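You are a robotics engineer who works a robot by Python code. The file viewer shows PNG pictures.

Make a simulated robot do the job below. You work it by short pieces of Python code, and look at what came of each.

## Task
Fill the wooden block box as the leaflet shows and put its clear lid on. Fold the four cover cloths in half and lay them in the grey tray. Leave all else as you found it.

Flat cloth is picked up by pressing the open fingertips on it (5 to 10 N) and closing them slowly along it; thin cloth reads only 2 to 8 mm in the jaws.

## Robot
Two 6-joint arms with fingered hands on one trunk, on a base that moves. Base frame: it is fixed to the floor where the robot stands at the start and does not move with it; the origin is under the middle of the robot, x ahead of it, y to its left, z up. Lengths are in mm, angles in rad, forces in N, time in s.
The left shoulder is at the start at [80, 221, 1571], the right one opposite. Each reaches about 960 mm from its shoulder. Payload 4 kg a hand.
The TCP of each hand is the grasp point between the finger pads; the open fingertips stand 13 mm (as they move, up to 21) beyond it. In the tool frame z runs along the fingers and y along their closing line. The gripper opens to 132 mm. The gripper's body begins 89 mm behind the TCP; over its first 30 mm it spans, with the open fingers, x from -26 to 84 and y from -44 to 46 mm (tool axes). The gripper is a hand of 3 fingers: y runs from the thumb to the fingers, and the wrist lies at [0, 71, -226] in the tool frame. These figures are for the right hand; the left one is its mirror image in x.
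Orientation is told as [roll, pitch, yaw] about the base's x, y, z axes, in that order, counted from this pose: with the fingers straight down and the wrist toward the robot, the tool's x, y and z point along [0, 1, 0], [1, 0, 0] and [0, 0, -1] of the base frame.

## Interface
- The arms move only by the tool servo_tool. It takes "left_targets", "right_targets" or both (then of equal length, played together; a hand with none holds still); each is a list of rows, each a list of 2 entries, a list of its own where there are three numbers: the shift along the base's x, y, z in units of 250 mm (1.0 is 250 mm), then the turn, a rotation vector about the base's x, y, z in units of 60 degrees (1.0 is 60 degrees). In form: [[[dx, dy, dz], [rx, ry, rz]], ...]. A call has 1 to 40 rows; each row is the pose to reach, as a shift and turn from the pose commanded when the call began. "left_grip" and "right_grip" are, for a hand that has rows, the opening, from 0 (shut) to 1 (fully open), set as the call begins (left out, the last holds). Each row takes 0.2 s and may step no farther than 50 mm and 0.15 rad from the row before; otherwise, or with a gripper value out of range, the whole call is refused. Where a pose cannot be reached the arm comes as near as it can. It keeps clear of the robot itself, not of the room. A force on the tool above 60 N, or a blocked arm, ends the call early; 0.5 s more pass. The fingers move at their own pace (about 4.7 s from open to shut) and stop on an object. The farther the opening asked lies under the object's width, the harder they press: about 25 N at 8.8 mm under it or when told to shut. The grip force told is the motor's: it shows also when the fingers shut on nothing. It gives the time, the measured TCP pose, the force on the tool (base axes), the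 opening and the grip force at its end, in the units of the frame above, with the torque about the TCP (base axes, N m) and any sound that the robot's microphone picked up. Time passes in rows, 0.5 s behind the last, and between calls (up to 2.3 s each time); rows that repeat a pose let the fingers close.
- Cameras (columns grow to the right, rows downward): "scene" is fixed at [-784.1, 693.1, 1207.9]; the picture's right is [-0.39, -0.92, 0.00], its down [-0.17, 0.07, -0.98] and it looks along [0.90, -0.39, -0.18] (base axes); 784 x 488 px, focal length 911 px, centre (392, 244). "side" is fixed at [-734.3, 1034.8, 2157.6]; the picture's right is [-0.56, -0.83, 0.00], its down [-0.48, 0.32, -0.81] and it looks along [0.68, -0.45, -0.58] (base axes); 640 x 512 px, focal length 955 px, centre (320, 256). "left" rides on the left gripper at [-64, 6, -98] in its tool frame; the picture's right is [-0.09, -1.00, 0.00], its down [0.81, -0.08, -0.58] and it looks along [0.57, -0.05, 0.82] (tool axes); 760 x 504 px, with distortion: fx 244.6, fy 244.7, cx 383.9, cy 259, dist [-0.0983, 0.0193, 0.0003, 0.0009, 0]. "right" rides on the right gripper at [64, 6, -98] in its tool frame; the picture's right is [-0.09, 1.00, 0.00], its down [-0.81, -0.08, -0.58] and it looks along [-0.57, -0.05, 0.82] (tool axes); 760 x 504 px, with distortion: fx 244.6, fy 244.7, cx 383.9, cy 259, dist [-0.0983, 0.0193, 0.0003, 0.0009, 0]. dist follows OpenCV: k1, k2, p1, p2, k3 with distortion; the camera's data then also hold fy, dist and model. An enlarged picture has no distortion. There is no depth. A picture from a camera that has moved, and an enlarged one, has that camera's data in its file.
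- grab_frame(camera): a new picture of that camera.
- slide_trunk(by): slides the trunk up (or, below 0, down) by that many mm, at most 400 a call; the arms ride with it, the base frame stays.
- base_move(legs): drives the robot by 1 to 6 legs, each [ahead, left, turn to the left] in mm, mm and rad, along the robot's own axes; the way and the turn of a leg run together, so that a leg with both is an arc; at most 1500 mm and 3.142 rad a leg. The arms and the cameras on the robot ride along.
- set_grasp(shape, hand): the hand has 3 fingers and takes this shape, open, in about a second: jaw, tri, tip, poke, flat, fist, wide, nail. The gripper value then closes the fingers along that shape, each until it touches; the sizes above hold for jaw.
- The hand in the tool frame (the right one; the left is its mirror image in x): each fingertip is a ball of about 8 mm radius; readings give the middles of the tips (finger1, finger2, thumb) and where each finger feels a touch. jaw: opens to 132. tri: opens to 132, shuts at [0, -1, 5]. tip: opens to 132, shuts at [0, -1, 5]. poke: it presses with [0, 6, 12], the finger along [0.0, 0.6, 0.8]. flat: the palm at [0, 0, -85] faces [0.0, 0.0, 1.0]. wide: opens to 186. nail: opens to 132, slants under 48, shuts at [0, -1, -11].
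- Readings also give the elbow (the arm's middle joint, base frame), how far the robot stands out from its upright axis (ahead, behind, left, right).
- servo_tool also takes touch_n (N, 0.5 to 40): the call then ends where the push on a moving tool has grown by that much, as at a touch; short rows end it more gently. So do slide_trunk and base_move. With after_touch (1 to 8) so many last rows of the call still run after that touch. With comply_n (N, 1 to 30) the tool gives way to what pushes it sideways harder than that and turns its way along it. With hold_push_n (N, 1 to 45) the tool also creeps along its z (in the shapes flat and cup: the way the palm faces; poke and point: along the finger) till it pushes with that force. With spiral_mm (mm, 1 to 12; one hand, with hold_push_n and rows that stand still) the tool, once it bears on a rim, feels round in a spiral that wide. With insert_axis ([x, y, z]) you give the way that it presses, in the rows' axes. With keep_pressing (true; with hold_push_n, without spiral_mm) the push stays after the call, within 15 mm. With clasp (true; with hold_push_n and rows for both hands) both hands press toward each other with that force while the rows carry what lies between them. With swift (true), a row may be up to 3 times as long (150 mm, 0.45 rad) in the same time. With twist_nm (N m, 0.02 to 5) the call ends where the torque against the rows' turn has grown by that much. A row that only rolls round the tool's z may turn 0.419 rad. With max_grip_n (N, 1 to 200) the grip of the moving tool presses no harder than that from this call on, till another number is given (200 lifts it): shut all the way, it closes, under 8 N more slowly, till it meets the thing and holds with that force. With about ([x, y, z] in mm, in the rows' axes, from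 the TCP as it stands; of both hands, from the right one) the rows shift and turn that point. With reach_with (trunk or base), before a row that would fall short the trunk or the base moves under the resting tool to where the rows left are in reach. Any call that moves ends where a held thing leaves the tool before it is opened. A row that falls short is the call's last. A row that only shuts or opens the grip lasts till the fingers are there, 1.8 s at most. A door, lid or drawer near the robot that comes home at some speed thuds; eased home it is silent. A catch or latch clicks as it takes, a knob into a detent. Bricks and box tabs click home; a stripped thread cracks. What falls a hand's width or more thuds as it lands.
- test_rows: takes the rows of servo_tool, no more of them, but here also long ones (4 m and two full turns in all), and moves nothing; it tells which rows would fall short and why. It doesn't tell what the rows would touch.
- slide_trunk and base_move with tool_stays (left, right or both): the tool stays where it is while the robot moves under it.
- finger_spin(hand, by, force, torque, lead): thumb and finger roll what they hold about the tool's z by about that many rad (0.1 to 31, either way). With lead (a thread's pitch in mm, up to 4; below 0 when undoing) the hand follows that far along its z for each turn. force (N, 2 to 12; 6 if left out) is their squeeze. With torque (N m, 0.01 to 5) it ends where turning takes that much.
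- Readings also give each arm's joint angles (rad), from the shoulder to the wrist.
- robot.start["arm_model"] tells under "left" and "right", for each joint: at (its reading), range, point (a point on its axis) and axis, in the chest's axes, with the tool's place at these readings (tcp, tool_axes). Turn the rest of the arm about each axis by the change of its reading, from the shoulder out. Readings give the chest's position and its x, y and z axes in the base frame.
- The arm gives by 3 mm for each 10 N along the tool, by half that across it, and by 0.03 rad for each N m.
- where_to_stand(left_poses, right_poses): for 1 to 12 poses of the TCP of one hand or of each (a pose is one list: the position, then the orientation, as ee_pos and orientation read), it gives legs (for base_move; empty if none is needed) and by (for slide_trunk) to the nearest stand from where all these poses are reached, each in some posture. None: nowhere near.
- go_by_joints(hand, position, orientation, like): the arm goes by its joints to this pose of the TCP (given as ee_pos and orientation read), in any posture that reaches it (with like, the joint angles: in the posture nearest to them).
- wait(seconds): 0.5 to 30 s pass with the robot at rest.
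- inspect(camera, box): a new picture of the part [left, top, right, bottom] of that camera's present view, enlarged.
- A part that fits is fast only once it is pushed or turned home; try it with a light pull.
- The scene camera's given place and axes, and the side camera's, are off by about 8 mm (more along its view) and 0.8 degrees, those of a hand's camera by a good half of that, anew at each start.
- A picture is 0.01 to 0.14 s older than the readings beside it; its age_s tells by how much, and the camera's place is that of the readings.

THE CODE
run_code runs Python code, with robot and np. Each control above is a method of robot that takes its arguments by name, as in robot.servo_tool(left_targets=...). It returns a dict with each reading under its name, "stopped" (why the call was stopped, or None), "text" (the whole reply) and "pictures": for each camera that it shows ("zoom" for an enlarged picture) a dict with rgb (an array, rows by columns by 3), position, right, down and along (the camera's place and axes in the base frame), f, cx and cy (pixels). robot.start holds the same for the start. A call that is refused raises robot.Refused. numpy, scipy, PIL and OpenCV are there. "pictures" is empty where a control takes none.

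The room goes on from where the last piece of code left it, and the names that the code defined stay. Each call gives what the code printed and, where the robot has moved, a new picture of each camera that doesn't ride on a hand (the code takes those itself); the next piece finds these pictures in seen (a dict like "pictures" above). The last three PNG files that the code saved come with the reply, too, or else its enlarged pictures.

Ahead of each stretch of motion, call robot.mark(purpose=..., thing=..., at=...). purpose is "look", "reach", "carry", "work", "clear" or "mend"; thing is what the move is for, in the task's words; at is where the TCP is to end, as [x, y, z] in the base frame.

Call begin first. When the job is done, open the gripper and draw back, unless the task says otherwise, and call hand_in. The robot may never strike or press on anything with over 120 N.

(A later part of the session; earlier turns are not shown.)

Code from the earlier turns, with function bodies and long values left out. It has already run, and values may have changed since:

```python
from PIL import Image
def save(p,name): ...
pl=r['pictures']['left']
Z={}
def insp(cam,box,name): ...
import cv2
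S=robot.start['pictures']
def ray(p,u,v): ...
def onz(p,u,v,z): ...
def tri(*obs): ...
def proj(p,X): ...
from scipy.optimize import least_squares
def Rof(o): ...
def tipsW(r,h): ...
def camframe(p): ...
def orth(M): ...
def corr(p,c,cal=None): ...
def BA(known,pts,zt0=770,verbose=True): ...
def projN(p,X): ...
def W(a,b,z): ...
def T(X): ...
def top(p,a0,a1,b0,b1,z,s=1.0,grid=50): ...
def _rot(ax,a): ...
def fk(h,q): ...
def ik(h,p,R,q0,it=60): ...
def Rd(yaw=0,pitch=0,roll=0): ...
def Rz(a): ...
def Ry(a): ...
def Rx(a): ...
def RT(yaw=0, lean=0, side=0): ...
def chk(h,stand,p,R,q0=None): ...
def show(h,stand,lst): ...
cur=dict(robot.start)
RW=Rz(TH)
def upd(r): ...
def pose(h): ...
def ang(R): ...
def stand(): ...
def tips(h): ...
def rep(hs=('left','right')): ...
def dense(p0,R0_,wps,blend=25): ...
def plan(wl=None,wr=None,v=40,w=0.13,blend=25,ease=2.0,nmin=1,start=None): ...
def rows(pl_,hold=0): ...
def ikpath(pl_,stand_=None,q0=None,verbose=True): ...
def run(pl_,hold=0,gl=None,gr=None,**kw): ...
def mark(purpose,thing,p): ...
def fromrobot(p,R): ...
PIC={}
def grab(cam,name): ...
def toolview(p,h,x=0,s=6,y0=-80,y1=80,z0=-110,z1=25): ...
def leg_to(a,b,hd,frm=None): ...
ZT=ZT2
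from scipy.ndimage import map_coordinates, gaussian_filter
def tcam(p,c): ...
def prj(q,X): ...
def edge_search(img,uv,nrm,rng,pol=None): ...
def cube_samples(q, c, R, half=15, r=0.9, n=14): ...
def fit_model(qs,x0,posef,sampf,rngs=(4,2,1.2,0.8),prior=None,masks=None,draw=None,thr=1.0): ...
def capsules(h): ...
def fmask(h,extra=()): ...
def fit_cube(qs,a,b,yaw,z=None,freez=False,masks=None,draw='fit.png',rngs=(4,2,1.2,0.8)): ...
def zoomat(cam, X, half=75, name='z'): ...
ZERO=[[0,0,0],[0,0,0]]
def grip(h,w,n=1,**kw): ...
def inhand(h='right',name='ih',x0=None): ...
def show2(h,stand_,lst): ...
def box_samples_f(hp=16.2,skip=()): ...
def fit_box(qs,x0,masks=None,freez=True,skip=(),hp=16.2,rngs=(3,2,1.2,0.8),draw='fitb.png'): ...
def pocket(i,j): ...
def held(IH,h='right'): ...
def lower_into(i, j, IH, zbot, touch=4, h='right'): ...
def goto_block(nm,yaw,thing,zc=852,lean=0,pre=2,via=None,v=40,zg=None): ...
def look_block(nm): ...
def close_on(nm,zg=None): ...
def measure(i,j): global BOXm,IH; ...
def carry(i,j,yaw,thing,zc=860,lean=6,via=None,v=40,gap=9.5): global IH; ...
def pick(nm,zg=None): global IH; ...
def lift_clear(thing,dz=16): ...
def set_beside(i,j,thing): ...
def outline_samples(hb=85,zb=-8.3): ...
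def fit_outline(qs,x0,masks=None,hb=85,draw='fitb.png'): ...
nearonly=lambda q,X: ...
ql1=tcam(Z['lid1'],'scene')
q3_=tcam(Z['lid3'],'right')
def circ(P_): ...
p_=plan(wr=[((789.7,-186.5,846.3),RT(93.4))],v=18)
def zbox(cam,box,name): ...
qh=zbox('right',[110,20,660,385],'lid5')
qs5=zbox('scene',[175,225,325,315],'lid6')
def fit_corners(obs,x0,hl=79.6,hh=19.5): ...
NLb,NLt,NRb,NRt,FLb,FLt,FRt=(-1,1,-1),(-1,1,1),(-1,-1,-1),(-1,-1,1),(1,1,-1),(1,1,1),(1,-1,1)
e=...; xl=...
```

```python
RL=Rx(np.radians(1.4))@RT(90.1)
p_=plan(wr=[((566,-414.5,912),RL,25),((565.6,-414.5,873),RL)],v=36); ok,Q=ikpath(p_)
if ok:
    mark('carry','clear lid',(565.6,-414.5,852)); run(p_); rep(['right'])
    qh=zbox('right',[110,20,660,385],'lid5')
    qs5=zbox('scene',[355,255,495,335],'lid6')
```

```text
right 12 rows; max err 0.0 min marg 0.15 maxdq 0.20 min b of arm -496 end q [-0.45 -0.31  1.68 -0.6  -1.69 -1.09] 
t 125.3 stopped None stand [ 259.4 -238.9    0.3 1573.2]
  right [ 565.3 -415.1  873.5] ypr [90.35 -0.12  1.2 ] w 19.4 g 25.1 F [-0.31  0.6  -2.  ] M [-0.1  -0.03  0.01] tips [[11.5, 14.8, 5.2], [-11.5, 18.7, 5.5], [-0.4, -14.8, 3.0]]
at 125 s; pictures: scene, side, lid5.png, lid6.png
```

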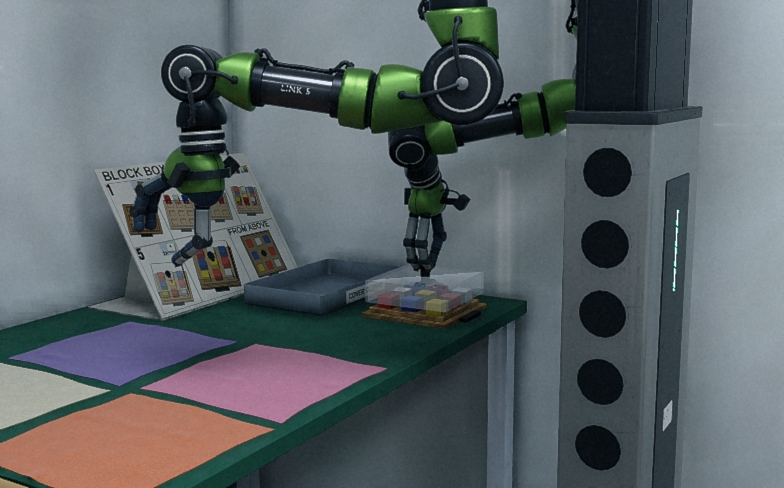

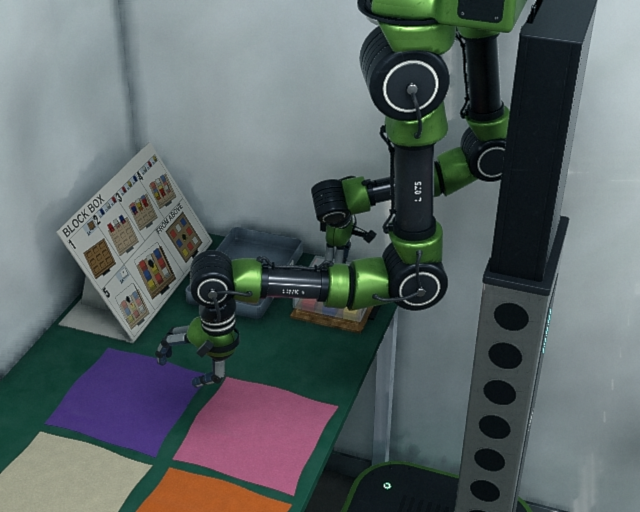

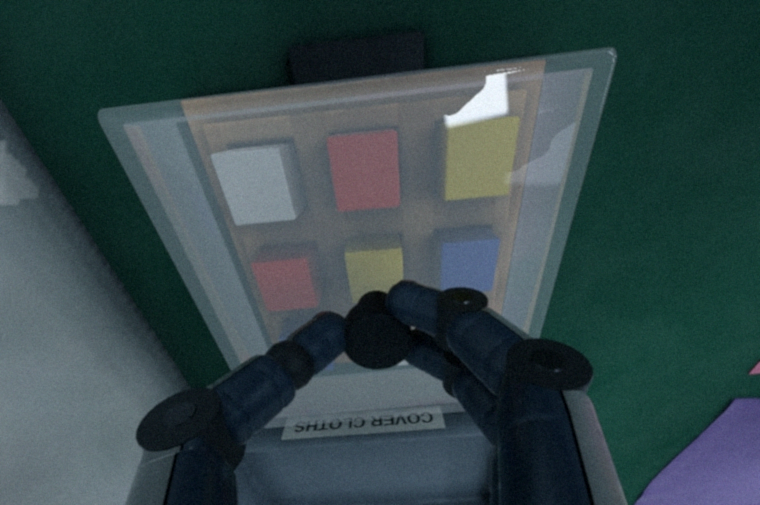

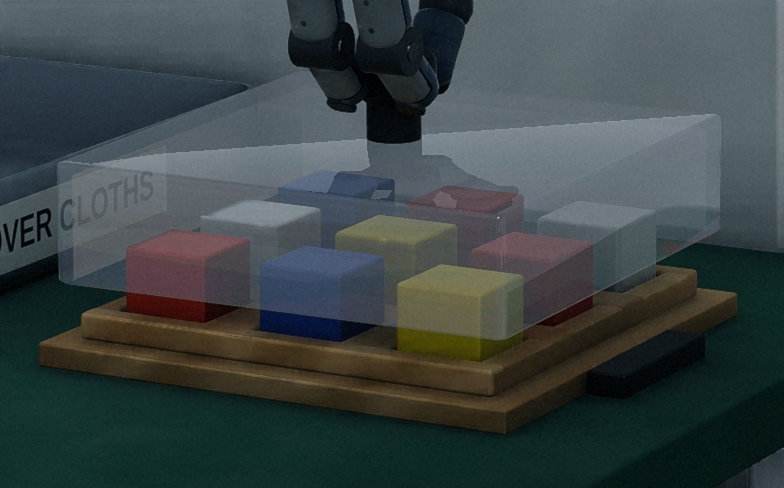

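```python
qa_=zbox('right',[130,40,290,146],'la'); qb_=zbox('right',[470,20,630,126],'lb'); qc_=zbox('side',[280,250,390,338],'lc')
def enh(name):
    im=Z[name]['rgb'].astype(float); lo,hi=np.percentile(im,[1,99]); Image.fromarray(np.clip((gaussian_filter(im,(0.7,0.7,0))-lo)/(hi-lo)*255,0,255).astype(np.uint8)).save(name+'.png')
for n in ('la','lb','lc'): enh(n)
```

```text
at 125 s; pictures: la.png, lb.png, lc.png
```

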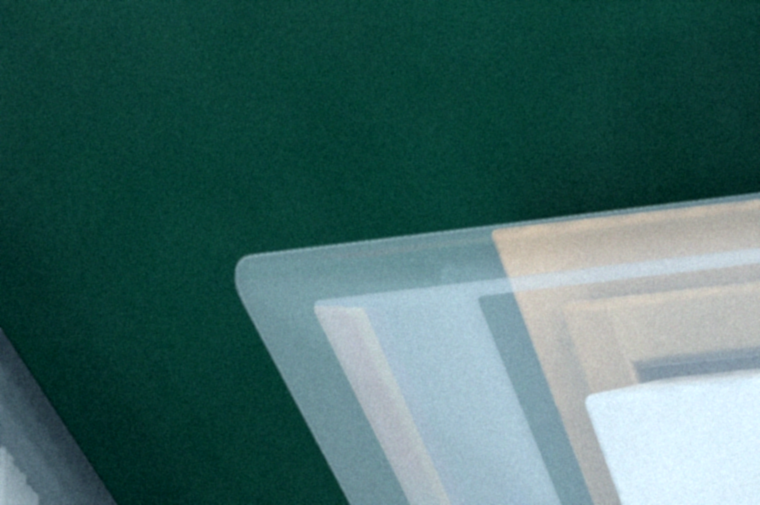

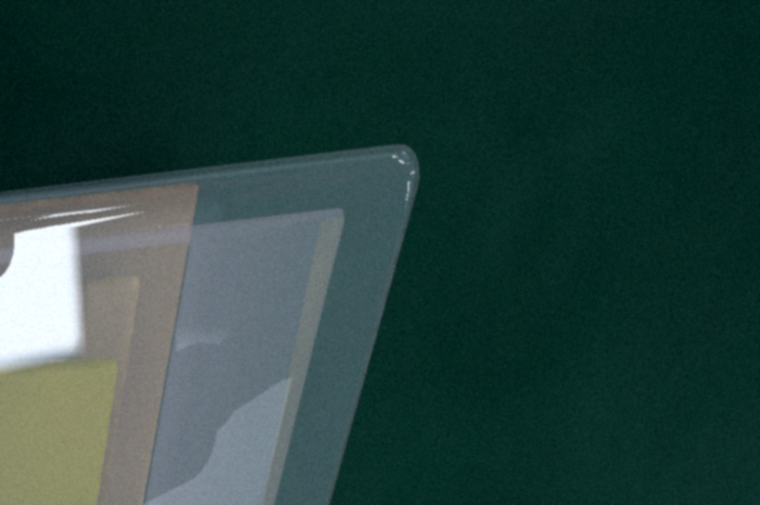

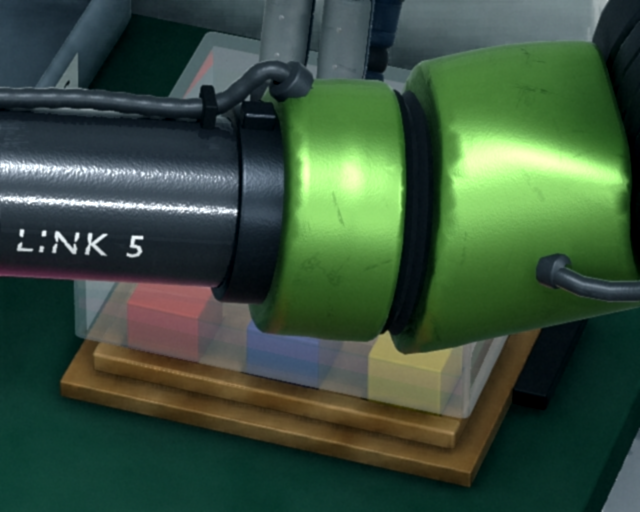

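```python
A=[onz(qa_,227,256,849.7),onz(qb_,426,141,849.7)]; print('lid outer top',A,(A[0]+A[1])/2,np.degrees(np.arctan2(A[0][0]-A[1][0],A[1][1]-A[0][1])))
A=[onz(qa_,314,303,846),onz(qb_,345,208,846)]; print('lid inner top',A,(A[0]+A[1])/2)
print('inner bottom NR',onz(qa_,478,298,810.5))
A=[onz(qa_,491,231,789),onz(qb_,198,183,789)]; print('base',A,(A[0]+A[1])/2,np.degrees(np.arctan2(A[0][0]-A[1][0],A[1][1]-A[0][1])))
A=[onz(qa_,563,302,797.2),onz(qb_,140,276,797.2)]; print('plate',A,(A[0]+A[1])/2)
lidobs=[(qs5,FLb,(60,281),79.3),(qs5,FLt,(57,162),79.3),(qs5,NLb,(504,341),79.3),(qs5,NLt,(500,217),79.3),(qs5,NRb,(721,231),79.3),(qs5,NRt,(720,114),79.3),
 (qc_,FLb,(76,337),79.5),(qc_,NLb,(464,419),79.5),(qc_,FRt,(207,32),79.5),(qa_,NRt,(227,256),80),(qb_,NLt,(426,141),80)]
boxobs=[(qs5,(85,85,-8.2),(38,339)),(qs5,(-85,85,-8.2),(505,413)),(qs5,(-85,-85,-8.2),(737,293)),(qs5,(-85,85,-15),(506,434)),(qs5,(85,85,-15),(39,365)),(qs5,(74.6,74.6,0),(81,312)),(qs5,(-74.6,74.6,0),(495,372)),(qs5,(-74.6,-74.6,0),(697,270)),
 (qc_,(85,85,-8.2),(61,381)),(qc_,(-85,85,-8.2),(473,472)),(qc_,(-74.6,74.6,0),(456,433)),(qa_,(-85,-85,-8.2),(491,231)),(qb_,(-85,85,-8.2),(198,183)),(qb_,(-75,75,0),(140,276))]
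def joint(lidobs,boxobs):
    def res(x):
        R=Rx(np.radians(x[5]))@Ry(-np.radians(x[4]))@Rz(np.radians(x[3])); Rb=Rz(np.radians(x[8])); cb=np.array([x[6],x[7],797.2]); r=[]
        def off(q): return x[9:12] if q is qs5 else x[12:15] if q is qc_ else np.zeros(3)
        for q,s,uv,hl in lidobs:
            X=x[:3]+R@(np.array(s)*[hl+x[15],hl+x[15],x[16]])+off(q); r+=list((prj(q,X)-uv)*np.linalg.norm(X-q['position'])/q['f'])
        for q,s,uv in boxobs:
            X=cb+Rb@np.array(s)+off(q); r+=list((prj(q,X)-uv)*np.linalg.norm(X-q['position'])/q['f'])
        return np.array(r+list(x[9:15]*0.05))
    s=least_squares(res,[565,-413,830,0,0,0,565,-413,0.5]+[0]*6+[0,19.5]); x=s.x
    R=Rx(np.radians(x[5]))@Ry(-np.radians(x[4]))@Rz(np.radians(x[3]))
    print('lid',x[:6],'bottom centre',x[:3]+R@[0,0,-x[16]],'box',x[6:9],'offs',x[9:15],'size',x[15:],'res',np.abs(s.fun).round(1)); return x
xj=joint(lidobs,boxobs)
```

```text
lid outer top [array([ 486.39, -495.45,  849.7 ]), array([ 484.03, -335.52,  849.7 ])] [ 485.21 -415.48  849.7 ] 0.8477786291990621
lid inner top [array([ 490.64, -491.56,  846.  ]), array([ 488.09, -339.48,  846.  ])] [ 489.36 -415.52  846.  ]
inner bottom NR [ 490.29 -493.21  810.5 ]
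base [array([ 481.64, -498.91,  789.  ]), array([ 479.95, -329.41,  789.  ])] [ 480.8  -414.16  789.  ] 0.571250786568091
plate [array([ 491.28, -488.01,  797.2 ]), array([ 490.27, -339.03,  797.2 ])] [ 490.77 -413.52  797.2 ]
lid [ 566.03 -414.04  829.03    0.87   -0.08   -0.38] bottom centre [ 566.   -414.17  809.4 ] box [ 565.8  -413.34    0.6 ] offs [-0.09  3.83  1.12  2.36 -0.73 -2.01] size [ 0.78 19.63] res [0.3 0.2 0.  0.3 0.5 0.1 0.7 0.2 0.5 0.2 0.1 0.5 0.  0.2 0.8 0.4 0.7 0.3 0.1 0.3 0.3 0.3 0.1 1.2 0.6 0.8 0.5 0.6 0.3 0.7 0.3 0.6 0.2 0.9 0.8 0.1 0.1 0.1 0.2 0.  0.6 0.1
 0.7 0.2 0.4 0.1 0.3 0.1 0.1 0.4 0.  0.2 0.1 0.1 0.  0.1]
at 125 s; pictures: none, as the robot has not moved
```

```python
p,R=pose('right'); R2=Rx(np.radians(0.35))@Rz(np.radians(-0.25))@R
d=np.array([0,0.7,0])
L=[(p+d*min(1,(k+1)/1.5)+[0,0,z],R2) for k,z in enumerate([-4,-8,-11,-13.5,-16,-18.5,-21,-23,-25])]
r=run({'right':L},touch_n=6); rep(['right']); print(r['text'][-400:])
qs5=zbox('scene',[355,255,495,335],'lid6'); qh=zbox('right',[110,20,660,385],'lid5')
```

```text
t 127.8 stopped stopped in row 9 (right hand): the force on the tool changed by as much as was asked; the commanded pose now lies on the row's line, as far along as the tool got stand [ 259.4 -238.9    0.3 1573.2]
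  right [ 565.9 -414.1  853.1] ypr [89.84  0.29  1.49] w 19.7 g 24.9 F [ 0.04  1.08 -1.1 ] M [-0.11  0.02  0.01] tips [[10.8, 15.3, 4.1], [-11.5, 18.7, 5.5], [-0.4, -14.8, 3.0]]
own, up): [-826.0, 14.0]
robot x, y, heading: [350.3, -40.6, 0.634]
stands out: [480.0, 290.0, 410.0, 320.0]
chest position: [348.8, -39.0, 1573.2]
chest axes: [[0.8076, 0.5898, -0.0011], [-0.5898, 0.8076, -0.0003], [0.0007, 0.0009, 1.0]]
stopped in row 9 (right hand): the force on the tool changed by as much as was asked; the commanded pose now lies on the row's line, as far along as the tool got
at 128 s; pictures: scene, side, lid6.png, lid5.png
```

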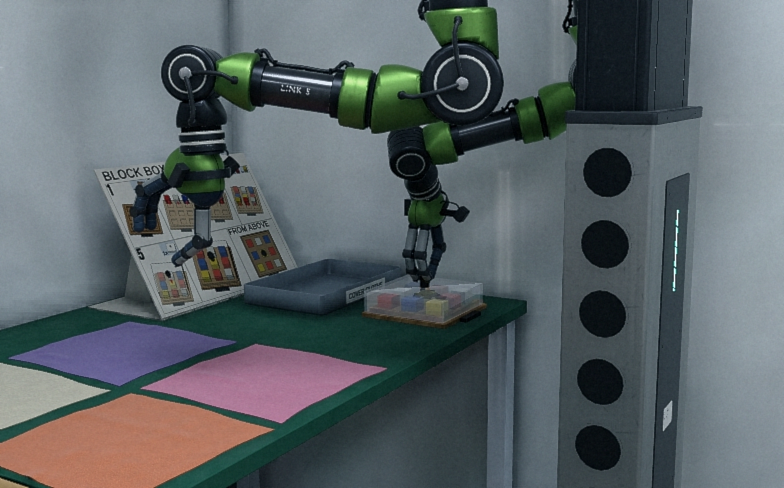

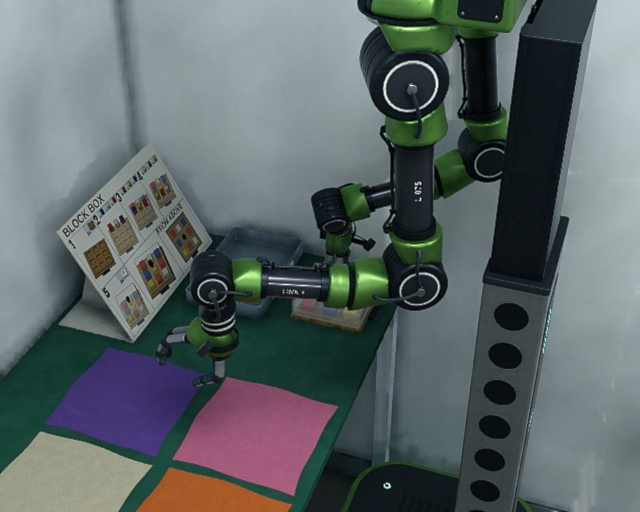

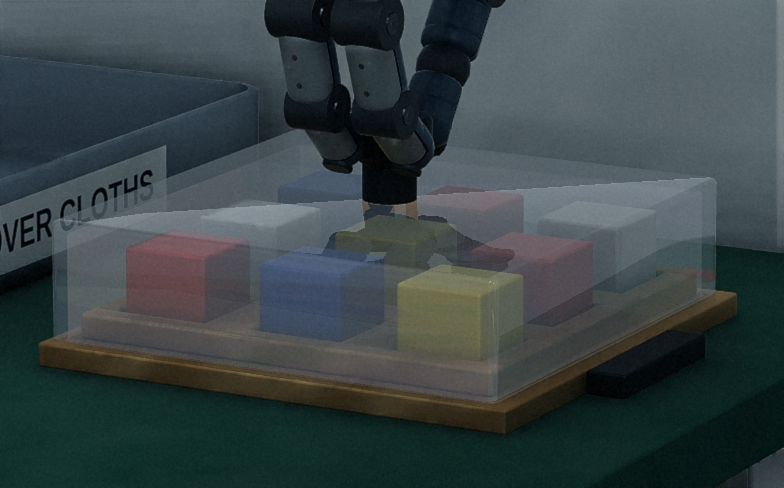

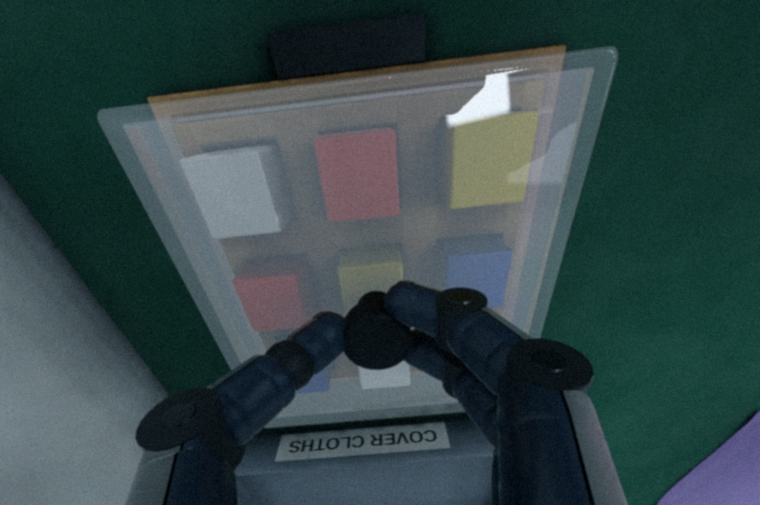

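```python
mark('work','clear lid',(565.9,-414.1,852))
r=upd(robot.servo_tool(right_targets=[ZERO]*5,hold_push_n=15)); print(r['text'][r['text'].find('right_ee_pos'):]); rep(['right'])
qs5=zbox('scene',[355,255,495,335],'lid6')
```

```text
right_ee_pos: [701.1, -1.7, 852.2]
right_orientation: [-0.003, -0.03, 2.196]
right_wrist_force: [0.6, -2.3, 12.4]
right_mean force: [0.6, -1.43, 9.43]
right_torque: [-0.07, -0.13, 0.03]
right_width: 20.2
right_grasp_force: 25.2
right_shape: jaw
right_fingertips: [[12.4, 13.3, 4.1], [-11.5, 18.7, 5.5], [-0.4, -14.8, 3.0]]
right_touch: [[8.1, 11.4, 4.0], [-8.9, 13.9, 4.8], [-1.3, -10.6, 3.2]]
right_joint angles: [-0.442, -0.288, 0.0, 1.602, -0.595, -1.628, -1.061]
right_elbow: [509.0, -233.0, 1203.0]
right joints allow a turn about the tool's z of: [4.363, -1.571]
trunk travel left (down, up): [-826.0, 14.0]
robot x, y, heading: [350.4, -40.7, 0.634]
stands out: [480.0, 290.0, 410.0, 320.0]
chest position: [347.9, -39.9, 1573.3]
chest axes: [[0.8077, 0.5896, -0.0003], [-0.5896, 0.8077, -0.0002], [0.0001, 0.0004, 1.0]]
t 128.9 stopped None stand [ 259.4 -239.1    0.3 1573.3]
  right [ 565.9 -413.9  852.2] ypr [89.78  0.18  1.72] w 20.2 g 25.2 F [-0.87 -2.21 12.4 ] M [-0.13 -0.06  0.03] tips [[12.4, 13.3, 4.1], [-11.5, 18.7, 5.5], [-0.4, -14.8, 3.0]]
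at 129 s; pictures: scene, side, lid6.png
```

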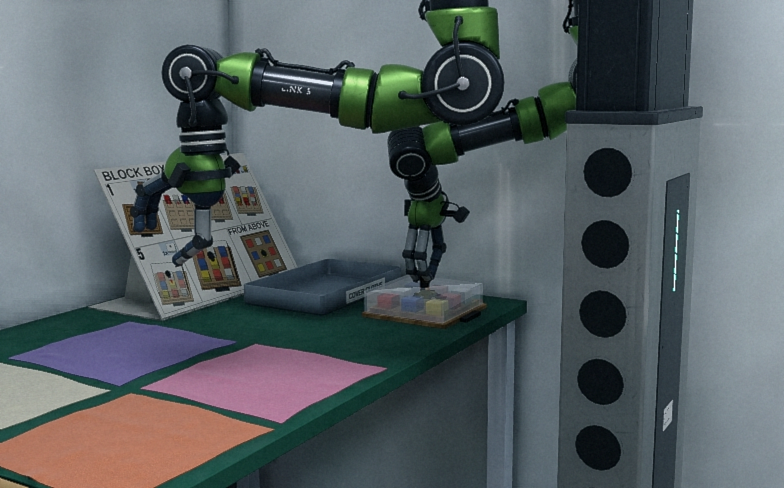

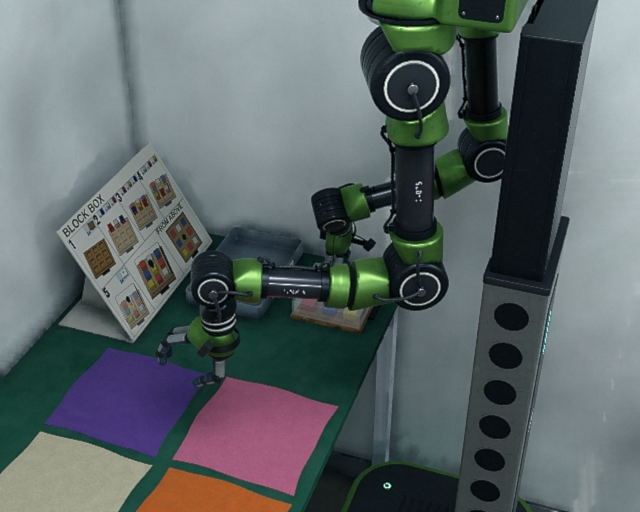

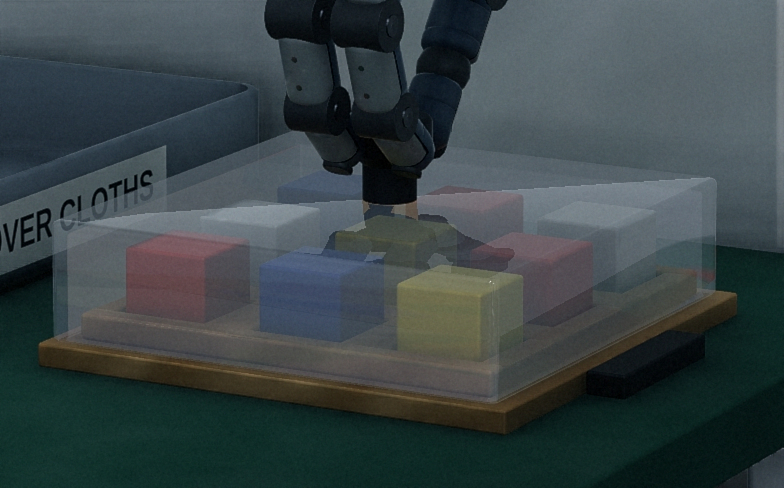

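```python
qt1=zbox('scene',[235,245,410,325],'tr1'); qt2=zbox('side',[175,215,315,330],'tr2')
def both(SB_,ac,bc,z,lean,s=95):
    out=''
    for h,sg in (('left',1),('right',-1)):
        q,e,m,ps=chk(h,SB_,(ac,bc+sg*s,z),RT(0,lean)); out+=f' | {h[0]} e{e:3.0f} m{m:5.2f} J4 {q[3]:.2f} J6 {q[5]:.2f} minb {ps[2:,1].min():.0f}'
    print((ac,bc,z,lean),out)
for H in (1540,1520):
    SB_=(259.4,-239,0.3,H); print(SB_)
    for a_ in [(584,31,797,1),(584,31,830,8),(600,31,900,25),(640,0,975,38),(800,-300,975,38),(860,-428,960,35),(860,-428,890,33),(775,-428,830,25)]: both(SB_,*a_)
```

```text
(259.4, -239, 0.3, 1540)
(584, 31, 797, 1)  | l e  0 m 0.13 J4 1.28 J6 -1.88 minb -6 | r e  0 m 0.25 J4 0.28 J6 -1.41 minb -260
(584, 31, 830, 8)  | l e  0 m 0.12 J4 1.51 J6 -1.88 minb -23 | r e  0 m 0.41 J4 0.88 J6 -1.60 minb -319
(600, 31, 900, 25)  | l e  0 m 0.21 J4 1.87 J6 -1.80 minb -56 | r e  0 m 0.33 J4 1.33 J6 -1.67 minb -360
(640, 0, 975, 38)  | l e  0 m 0.24 J4 2.10 J6 -1.77 minb -63 | r e  0 m 0.24 J4 1.64 J6 -1.77 minb -391
(800, -300, 975, 38)  | l e  0 m 0.22 J4 1.64 J6 -1.78 minb -205 | r e  0 m 0.20 J4 1.77 J6 -1.81 minb -453
(860, -428, 960, 35)  | l e  0 m 0.37 J4 1.08 J6 -1.63 minb -333 | r e  0 m 0.22 J4 1.51 J6 -1.79 minb -523
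(860, -428, 890, 33)  | l e  0 m 0.61 J4 0.71 J6 -1.40 minb -333 | r e  0 m 0.40 J4 1.26 J6 -1.61 minb -523
(775, -428, 830, 25)  | l e  0 m 0.61 J4 0.69 J6 -1.40 minb -333 | r e  0 m 0.39 J4 1.25 J6 -1.62 minb -523
(259.4, -239, 0.3, 1520)
(584, 31, 797, 1)  | l e  0 m 0.06 J4 1.37 J6 -1.94 minb -9 | r e  0 m 0.43 J4 0.62 J6 -1.58 minb -292
(584, 31, 830, 8)  | l e  0 m 0.07 J4 1.59 J6 -1.94 minb -25 | r e  0 m 0.34 J4 0.99 J6 -1.67 minb -328
(600, 31, 900, 25)  | l e  0 m 0.15 J4 1.93 J6 -1.86 minb -57 | r e  0 m 0.27 J4 1.40 J6 -1.73 minb -361
(640, 0, 975, 38)  | l e  0 m 0.18 J4 2.16 J6 -1.83 minb -62 | r e  0 m 0.18 J4 1.69 J6 -1.83 minb -389
(800, -300, 975, 38)  | l e  0 m 0.17 J4 1.69 J6 -1.84 minb -205 | r e  0 m 0.14 J4 1.82 J6 -1.86 minb -453
(860, -428, 960, 35)  | l e  0 m 0.31 J4 1.15 J6 -1.70 minb -333 | r e  0 m 0.16 J4 1.56 J6 -1.84 minb -523
(860, -428, 890, 33)  | l e  0 m 0.53 J4 0.83 J6 -1.48 minb -333 | r e  0 m 0.34 J4 1.33 J6 -1.67 minb -523
(775, -428, 830, 25)  | l e  0 m 0.52 J4 0.83 J6 -1.49 minb -333 | r e  0 m 0.32 J4 1.33 J6 -1.69 minb -523
at 129 s; pictures: tr1.png, tr2.png
```

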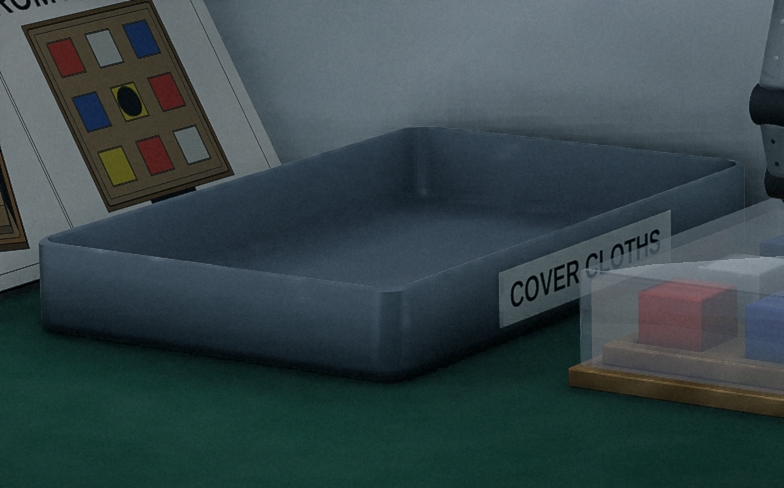

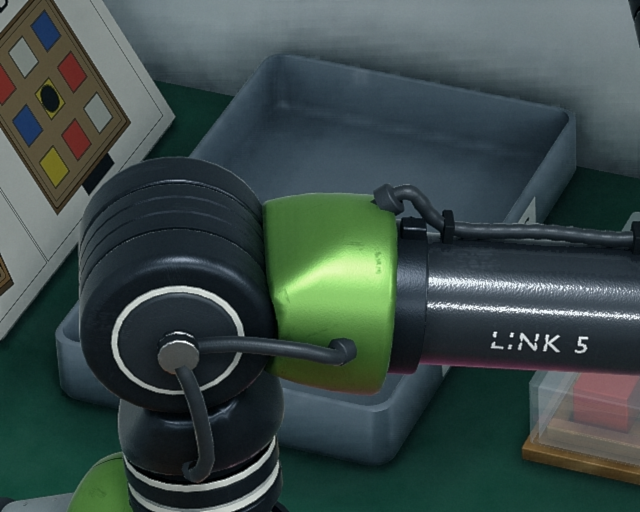

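```python
for nm,u1,u2 in [('NL',(395,290),(378,408)),('NR',(742,161),(573,108)),('FR',(412,127),(277,54)),('FL',(40,241),(57,330))]: print(nm,tri((qt1,*u1),(qt2,*u2)))
def topT(q,a0,a1,b0,b1,z,s=1.0,grid=50):
    p=dict(q)
    for k in ('position','right','down','along'): p[k]=RW@q[k]
    return top(p,a0,a1,b0,b1,z,s,grid)
Image.fromarray(np.vstack([topT(qt1,690,920,-600,-260,826,2.5,20),topT(qt2,690,920,-600,-260,826,2.5,20)])).save('t1.png')
def outline_of(q,z,seed,a0,a1,b0,b1,tol=28):
    im=topT(q,a0,a1,b0,b1,z,1.0,0); lab=cv2.cvtColor(im,cv2.COLOR_RGB2LAB).astype(float)
    c=lab[int(a1-seed[0])-5:int(a1-seed[0])+5,int(b1-seed[1])-5:int(b1-seed[1])+5].reshape(-1,3).mean(0)
    m=(np.linalg.norm((lab-c)*[0.3,1,1],axis=2)<tol).astype(np.uint8); n,lb=cv2.connectedComponents(cv2.morphologyEx(m,cv2.MORPH_OPEN,np.ones((3,3))))
    ys,xs=np.nonzero(lb==lb[int(a1-seed[0]),int(b1-seed[1])]); return a1-ys,b1-xs
qsc=tcam(S['scene'],'scene'); qsd0=tcam(S['side'],'side'); ql1f=tcam(PIC['l1'],'left'); qr2f=tcam(PIC['r2'],'right')
for nm,seed,qq in [('pink',(584,31),[qsc,qsd0]),('purple',(871,32),[qsc,qsd0]),('orange',(584,300),[qsc,qr2f]),('cream',(869,300),[tcam(pl,'left'),qr2f])]:
    for q in qq:
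        A_,B_=outline_of(q,ZT+2,seed,seed[0]-140,seed[0]+140,seed[1]-138,seed[1]+138,tol=18); print(nm,'mean',A_.mean().round(1),B_.mean().round(1),'a',np.percentile(A_,[1,99]),'b',np.percentile(B_,[1,99]),'area^.5',np.sqrt(len(A_)).round(1))
Image.fromarray(np.hstack([topT(ql1f,420,1040,-130,480,ZT+2,1.2,50),topT(qr2f,420,1040,-130,480,ZT+2,1.2,50)])).save('t2.png')
```

```text
NL (array([ 717.09, -296.84,  819.55]), [1.5, 1.5])
NR (array([ 719.7 , -582.11,  821.  ]), [0.2, 0.2])
FR (array([ 898.68, -573.22,  821.93]), [1.6, 1.6])
FL (array([ 901.43, -298.07,  819.9 ]), [0.6, 0.6])
pink mean 585.4 33.0 a [462. 710.] b [-91. 157.] area^.5 251.8
pink mean 585.8 32.5 a [463. 709.] b [-91. 155.] area^.5 250.2
purple mean 871.4 35.0 a [747. 996.] b [-90. 159.] area^.5 252.8
purple mean 871.2 35.0 a [749. 994.] b [-87. 157.] area^.5 248.4
orange mean 585.1 295.2 a [461. 707.] b [179. 421.] area^.5 242.7
orange mean 587.9 303.0 a [468. 709.] b [181. 425.] area^.5 245.8
cream mean 863.9 297.7 a [744. 986.] b [174. 423.] area^.5 248.2
cream mean 866.6 295.6 a [746. 997.] b [180. 429.] area^.5 238.9
at 129 s; pictures: t1.png, t2.png
```

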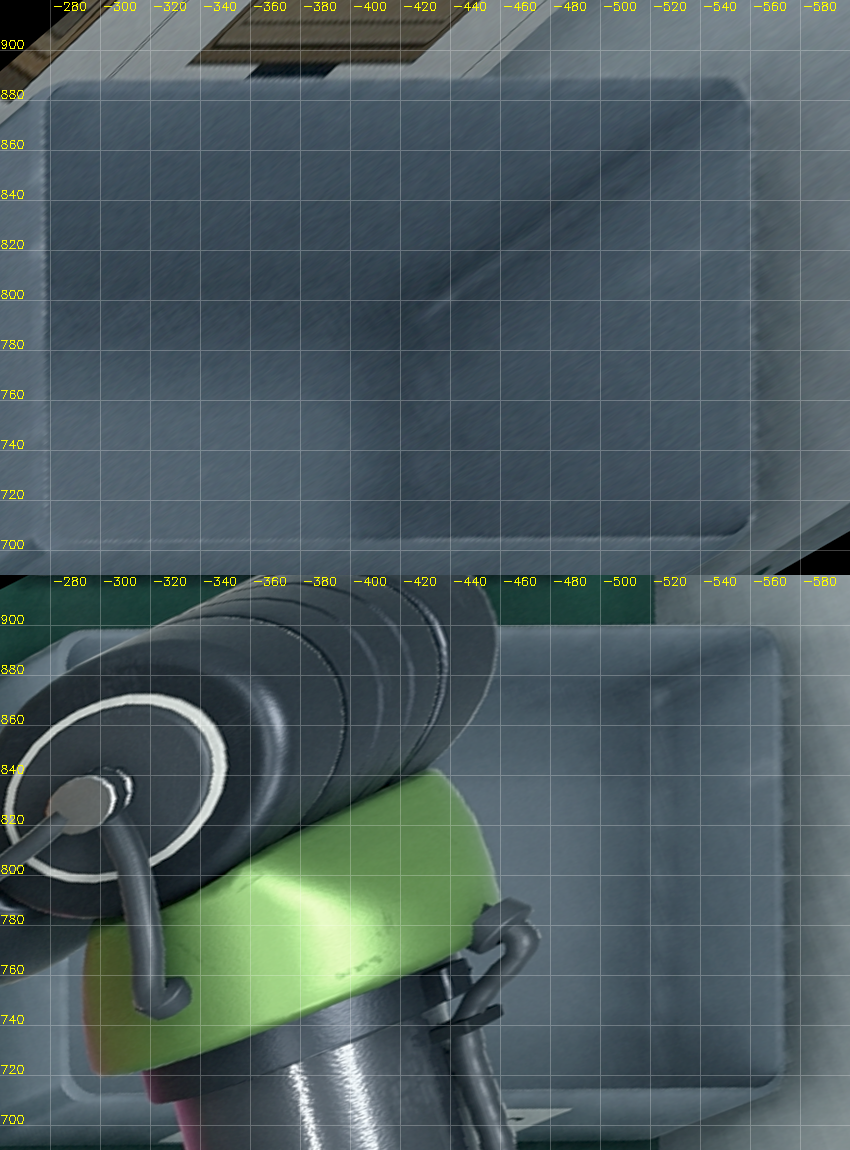

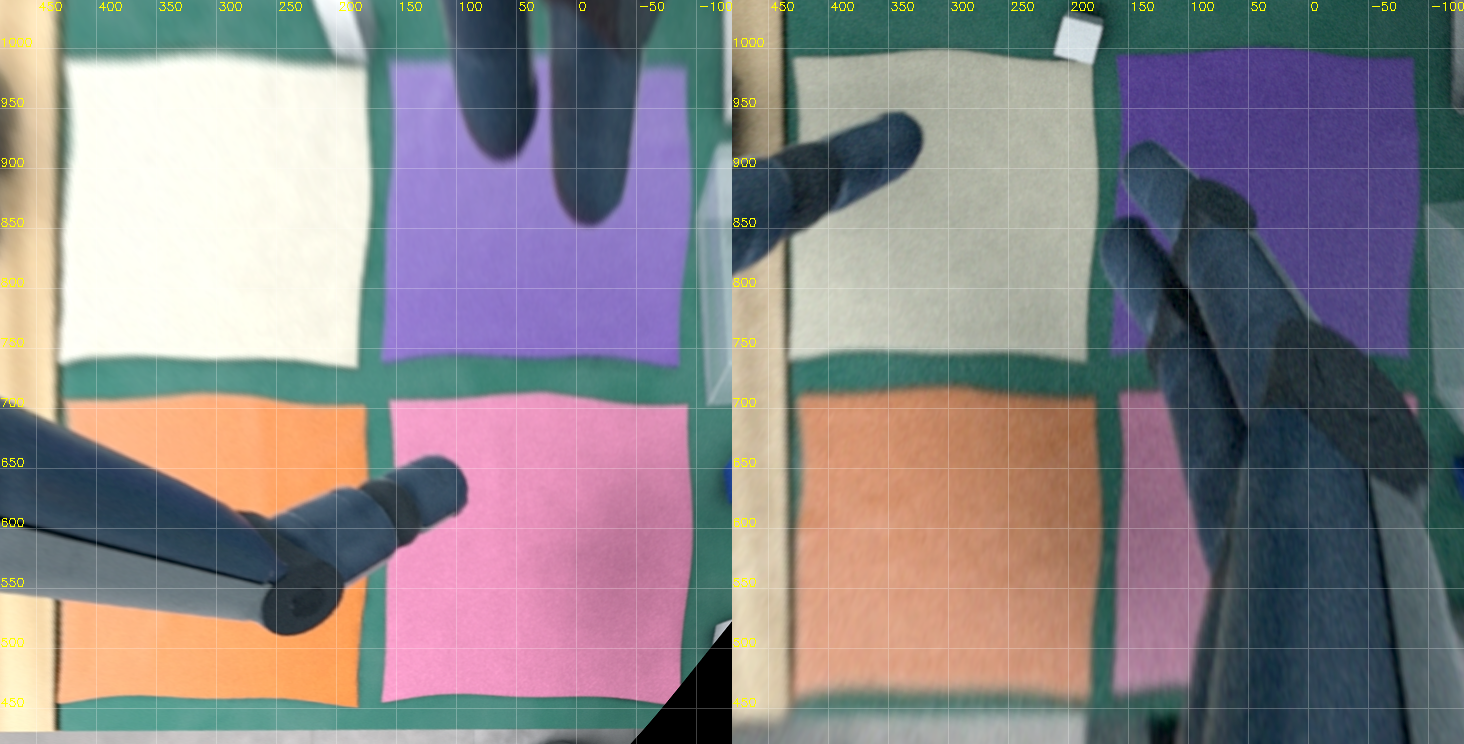

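```python
SP=93; WO=50
CL={'pink':(584,30.5),'purple':(870,33),'orange':(584,299),'cream':(868,300)}
ac,bc=CL['pink']; pR,RR_=pose('right'); pL,RL_=pose('left')
p_=plan(wr=[((pR[0],pR[1],890),RT(90),20),((575,-250,890),RT(48,14),80),((ac,bc-SP,873),RT(0,8))],
        wl=[(pL+[-2,0,-1],RL_,1),((640,bc+SP+10,935),RT(0,24),60),((ac,bc+SP,873),RT(0,8))],v=42)
p_['right']=[(pR+[0,0,3],RR_)]*3+p_['right']; p_['left']=[(pL,RL_)]*3+p_['left']
ok,Q=ikpath(p_); t=robot.test_rows(**rows(p_))['text']; print(t)
if ok and 'short' not in t:
    mark('clear','clear lid',(566,-414,890)); mark('reach','pink cover cloth',(ac,bc-SP,797))
    run(p_,gl=WO,gr=WO); rep()
    upd(robot.slide_trunk(by=-45)); rep()
    grab('right','c1r'); grab('left','c1l'); zbox('scene',[355,265,495,345],'lid6')
```

```text
left 19 rows; max err 0.0 min marg 0.09 maxdq 0.04 min b of arm -36 end q [ 0.46 -0.14  1.55 -0.26 -1.91 -0.49] 
right 19 rows; max err 0.0 min marg 0.01 maxdq 0.19 min b of arm -496 end q [-0.95  0.36  0.93  0.45 -1.63  0.9 ] 
every row is in reach
left fingertips at the last pose, as now bent (base frame): [[436.0, 456.0, 873.0], [422.0, 475.0, 873.0], [370.0, 423.0, 864.0]]
right fingertips at the last pose, as now bent (base frame): [[513.0, 311.0, 866.0], [531.0, 295.0, 865.0], [496.0, 284.0, 863.0]]
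t 134.1 stopped None stand [ 259.4 -238.9    0.3 1573.2]
  left [584.3 124.2 872.9] ypr [-0.06  7.79 -0.01] w 49.6 g 0.1 F [ 0.02 -0.14  0.5 ] M [0.01 0.01 0.02] tips [[-12.3, 32.5, 6.2], [11.6, 33.0, 6.5], [-0.4, -34.6, 3.7]]
  right [583.3 -62.4 867.8] ypr [ 0.27  7.68 -0.08] w 49.8 g 0.1 F [ 0.32  0.26 -0.2 ] M [-0.04  0.05  0.  ] tips [[12.4, 33.8, 5.9], [-12.9, 33.2, 5.4], [-0.1, -33.6, 4.1]]
t 135.1 stopped None stand [ 259.4 -238.9    0.3 1528.5]
  left [584.9 124.  828.9] ypr [-0.06  7.91 -0.01] w 49.6 g 0.1 F [-0.35  0.38 -0.1 ] M [-0.06 -0.08  0.02] tips [[-12.3, 32.5, 6.2], [11.6, 33.0, 6.5], [-0.4, -34.6, 3.7]]
  right [583.6 -62.3 823.3] ypr [0.29 7.68 0.04] w 49.8 g 0.0 F [ 0.65  0.39 -0.4 ] M [-0.08  0.12  0.02] tips [[12.4, 33.8, 5.9], [-12.9, 33.2, 5.4], [-0.1, -33.6, 4.1]]
at 135 s; pictures: scene, side, c1r.png, c1l.png, lid6.png
```

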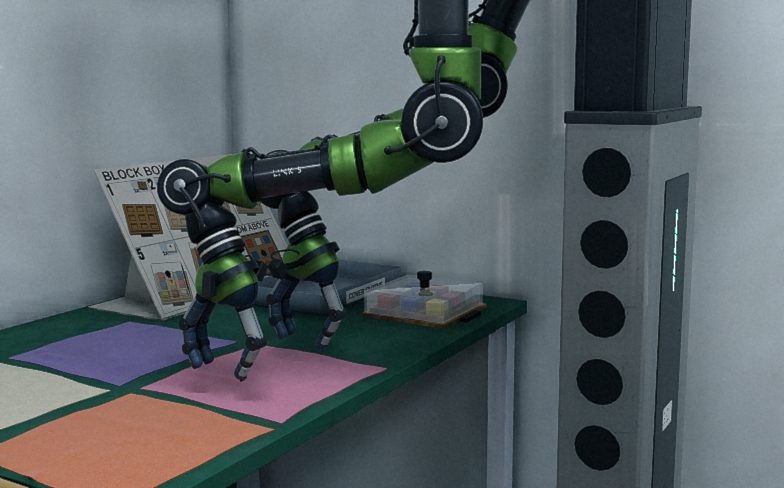

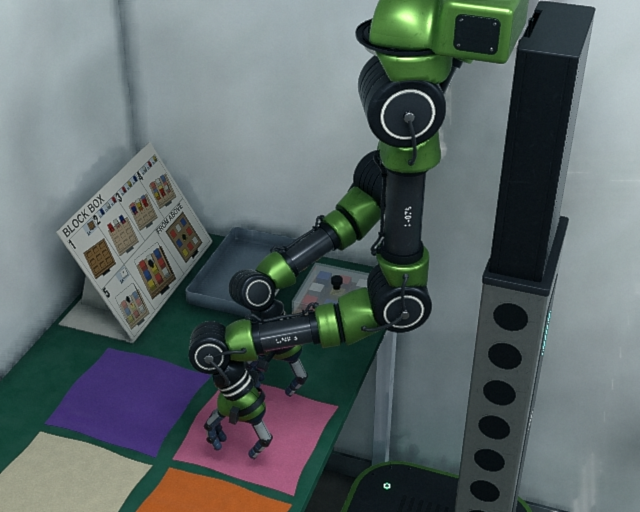

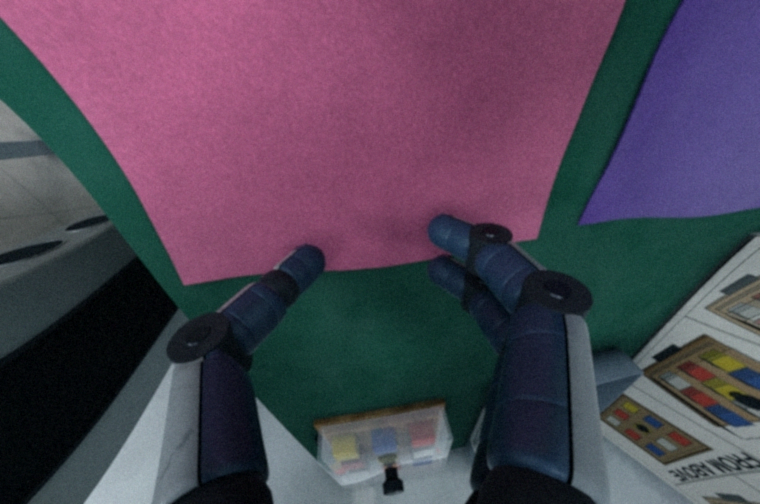

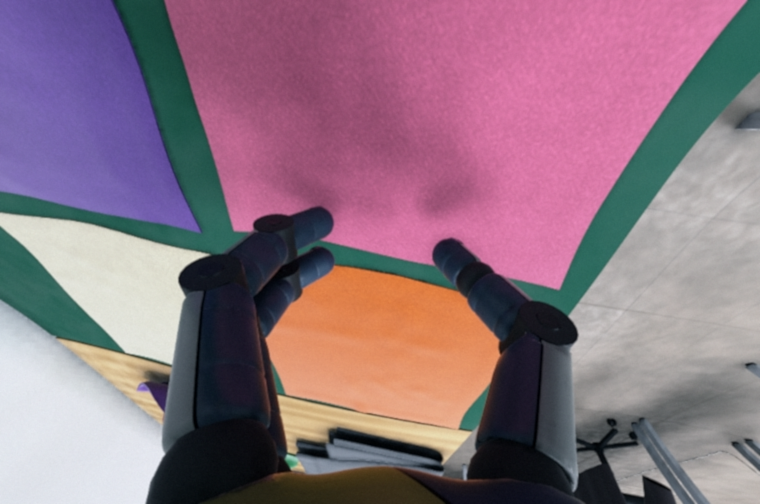

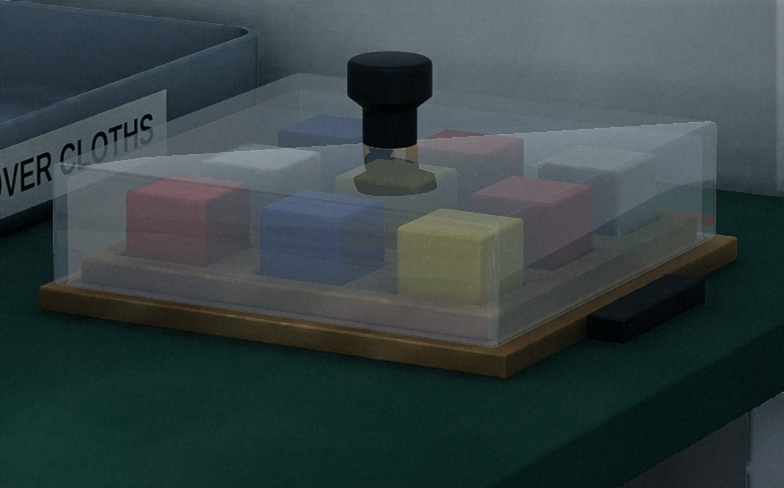

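```python
qr_=tcam(PIC['c1r'],'right'); ql_=tcam(PIC['c1l'],'left')
print([onz(qr_,*uv,784) for uv in [(184,285),(537,238),(80,115),(585,100),(345,271)]])
print([onz(ql_,*uv,784) for uv in [(561,289),(233,232),(660,120),(195,100),(390,254)]])
```

```text
[array([452.46, -87.43, 784.  ]), array([702.05, -90.18, 784.  ]), array([458.57,  13.54, 784.  ]), array([707.41,  -2.69, 784.  ]), array([562.21, -94.86, 784.  ])]
[array([454.29, 160.14, 784.  ]), array([706.64, 155.79, 784.  ]), array([458.57,  48.15, 784.  ]), array([710.32,  66.19, 784.  ]), array([583.31, 153.42, 784.  ])]
at 135 s; pictures: none, as the robot has not moved
```

```python
def down_press(aL,aR,bc,thing):
    mark('reach',thing,(aR,bc-SP,797))
    p_=plan(wl=[((aL,bc+SP,800),RT(0,1.5))],wr=[((aR,bc-SP,800),RT(0,1.5))],v=14,w=0.06); ok,_=ikpath(p_); assert ok
    run(p_); rep()
    upd(robot.servo_tool(left_targets=[ZERO]*4,right_targets=[ZERO]*4,hold_push_n=7)); rep(); print(cur.get('left_touch'),cur.get('right_touch'))
down_press(583,582,31,'pink cover cloth')
```

```text
left 5 rows; max err 0.0 min marg 0.08 maxdq 0.06 min b of arm -23 end q [ 0.43 -0.05  1.36 -0.28 -1.92 -0.44] 
right 5 rows; max err 0.0 min marg 0.39 maxdq 0.10 min b of arm -317 end q [-0.91  0.51  0.57  0.52 -1.54  0.78] 
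t 136.6 stopped None stand [ 259.3 -239.     0.3 1528.5]
  left [582.3 124.4 799.5] ypr [-0.06  1.78 -0.12] w 49.6 g 0.0 F [0.45 0.79 0.2 ] M [-0.15  0.07  0.03] tips [[-12.3, 32.5, 6.2], [11.6, 33.0, 6.5], [-0.4, -34.6, 3.7]]
  right [582.2 -61.9 799.2] ypr [-0.06  2.01 -0.  ] w 49.8 g 0.1 F [ 0.41  0.57 -0.2 ] M [-0.11  0.08  0.01] tips [[12.4, 33.8, 5.9], [-12.9, 33.2, 5.4], [-0.1, -33.6, 4.1]]
t 137.9 stopped None stand [ 259.4 -239.1    0.3 1528.7]
  left [582.6 123.9 795.8] ypr [-0.06  1.09 -0.17] w 49.9 g 0.0 F [-0.87 -0.35  7.7 ] M [-0.15  0.22  0.07] tips [[-12.3, 32.5, 6.2], [11.6, 33.0, 6.5], [-0.4, -34.6, 3.7]]
  right [582.2 -62.  794.3] ypr [-0.06  1.37 -0.12] w 50.4 g 0.0 F [ 0.26 -1.68  8.8 ] M [-0.12  0.34  0.09] tips [[12.4, 33.8, 5.9], [-12.9, 33.2, 5.4], [-0.3, -33.2, 2.1]]
None [None, None, [-0.4, -36.4, 14.1]]
at 138 s; pictures: scene, side
```

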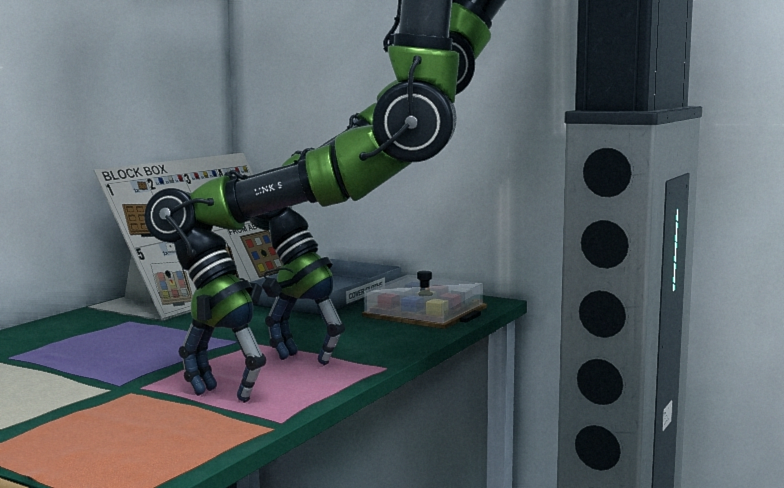

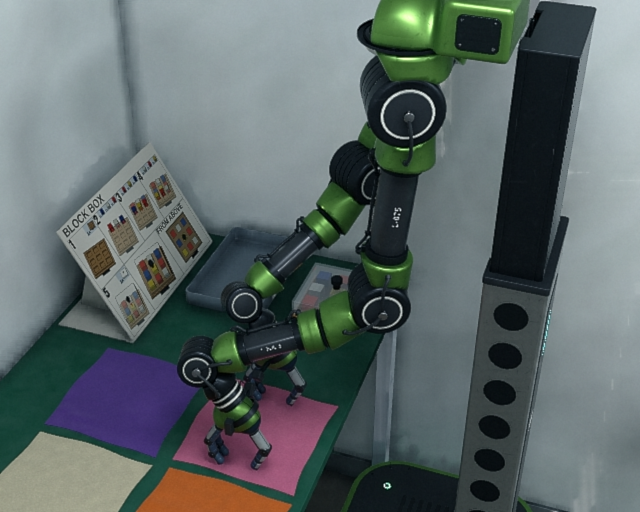

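```python
def tilt_rows(deg,n):
    rv=(RW@np.array([0,-np.radians(deg),0])/(np.pi/3)).tolist(); return [[[0,0,0],rv]]*n
mark('work','pink cover cloth',pose('right')[0])
upd(robot.servo_tool(left_targets=tilt_rows(-1.7,3),right_targets=tilt_rows(-2.2,3),hold_push_n=7)); rep(); print(cur.get('left_touch'),cur.get('right_touch'))
zbox('scene',[170,300,360,418],'c1s')
```

```text
t 139.2 stopped None stand [ 259.4 -239.1    0.3 1528.5]
  left [583.1 123.9 795.9] ypr [ 0.06 -0.17 -0.  ] w 49.0 g 0.0 F [-0.78 -0.05  4.8 ] M [-0.17  0.01  0.05] tips [[-11.8, 33.8, 5.0], [12.2, 33.4, 4.9], [-0.2, -34.6, 4.4]]
  right [583.8 -61.8 794.6] ypr [-0.11 -0.29 -0.11] w 49.1 g 0.1 F [-0.26 -4.26  9.8 ] M [-0.12 -0.21 -0.09] tips [[11.9, 31.4, 4.5], [-12.3, 31.4, 5.5], [0.1, -35.3, 5.7]]
None [None, None, [1.3, -38.1, 15.3]]
at 139 s; pictures: scene, side, c1s.png
```

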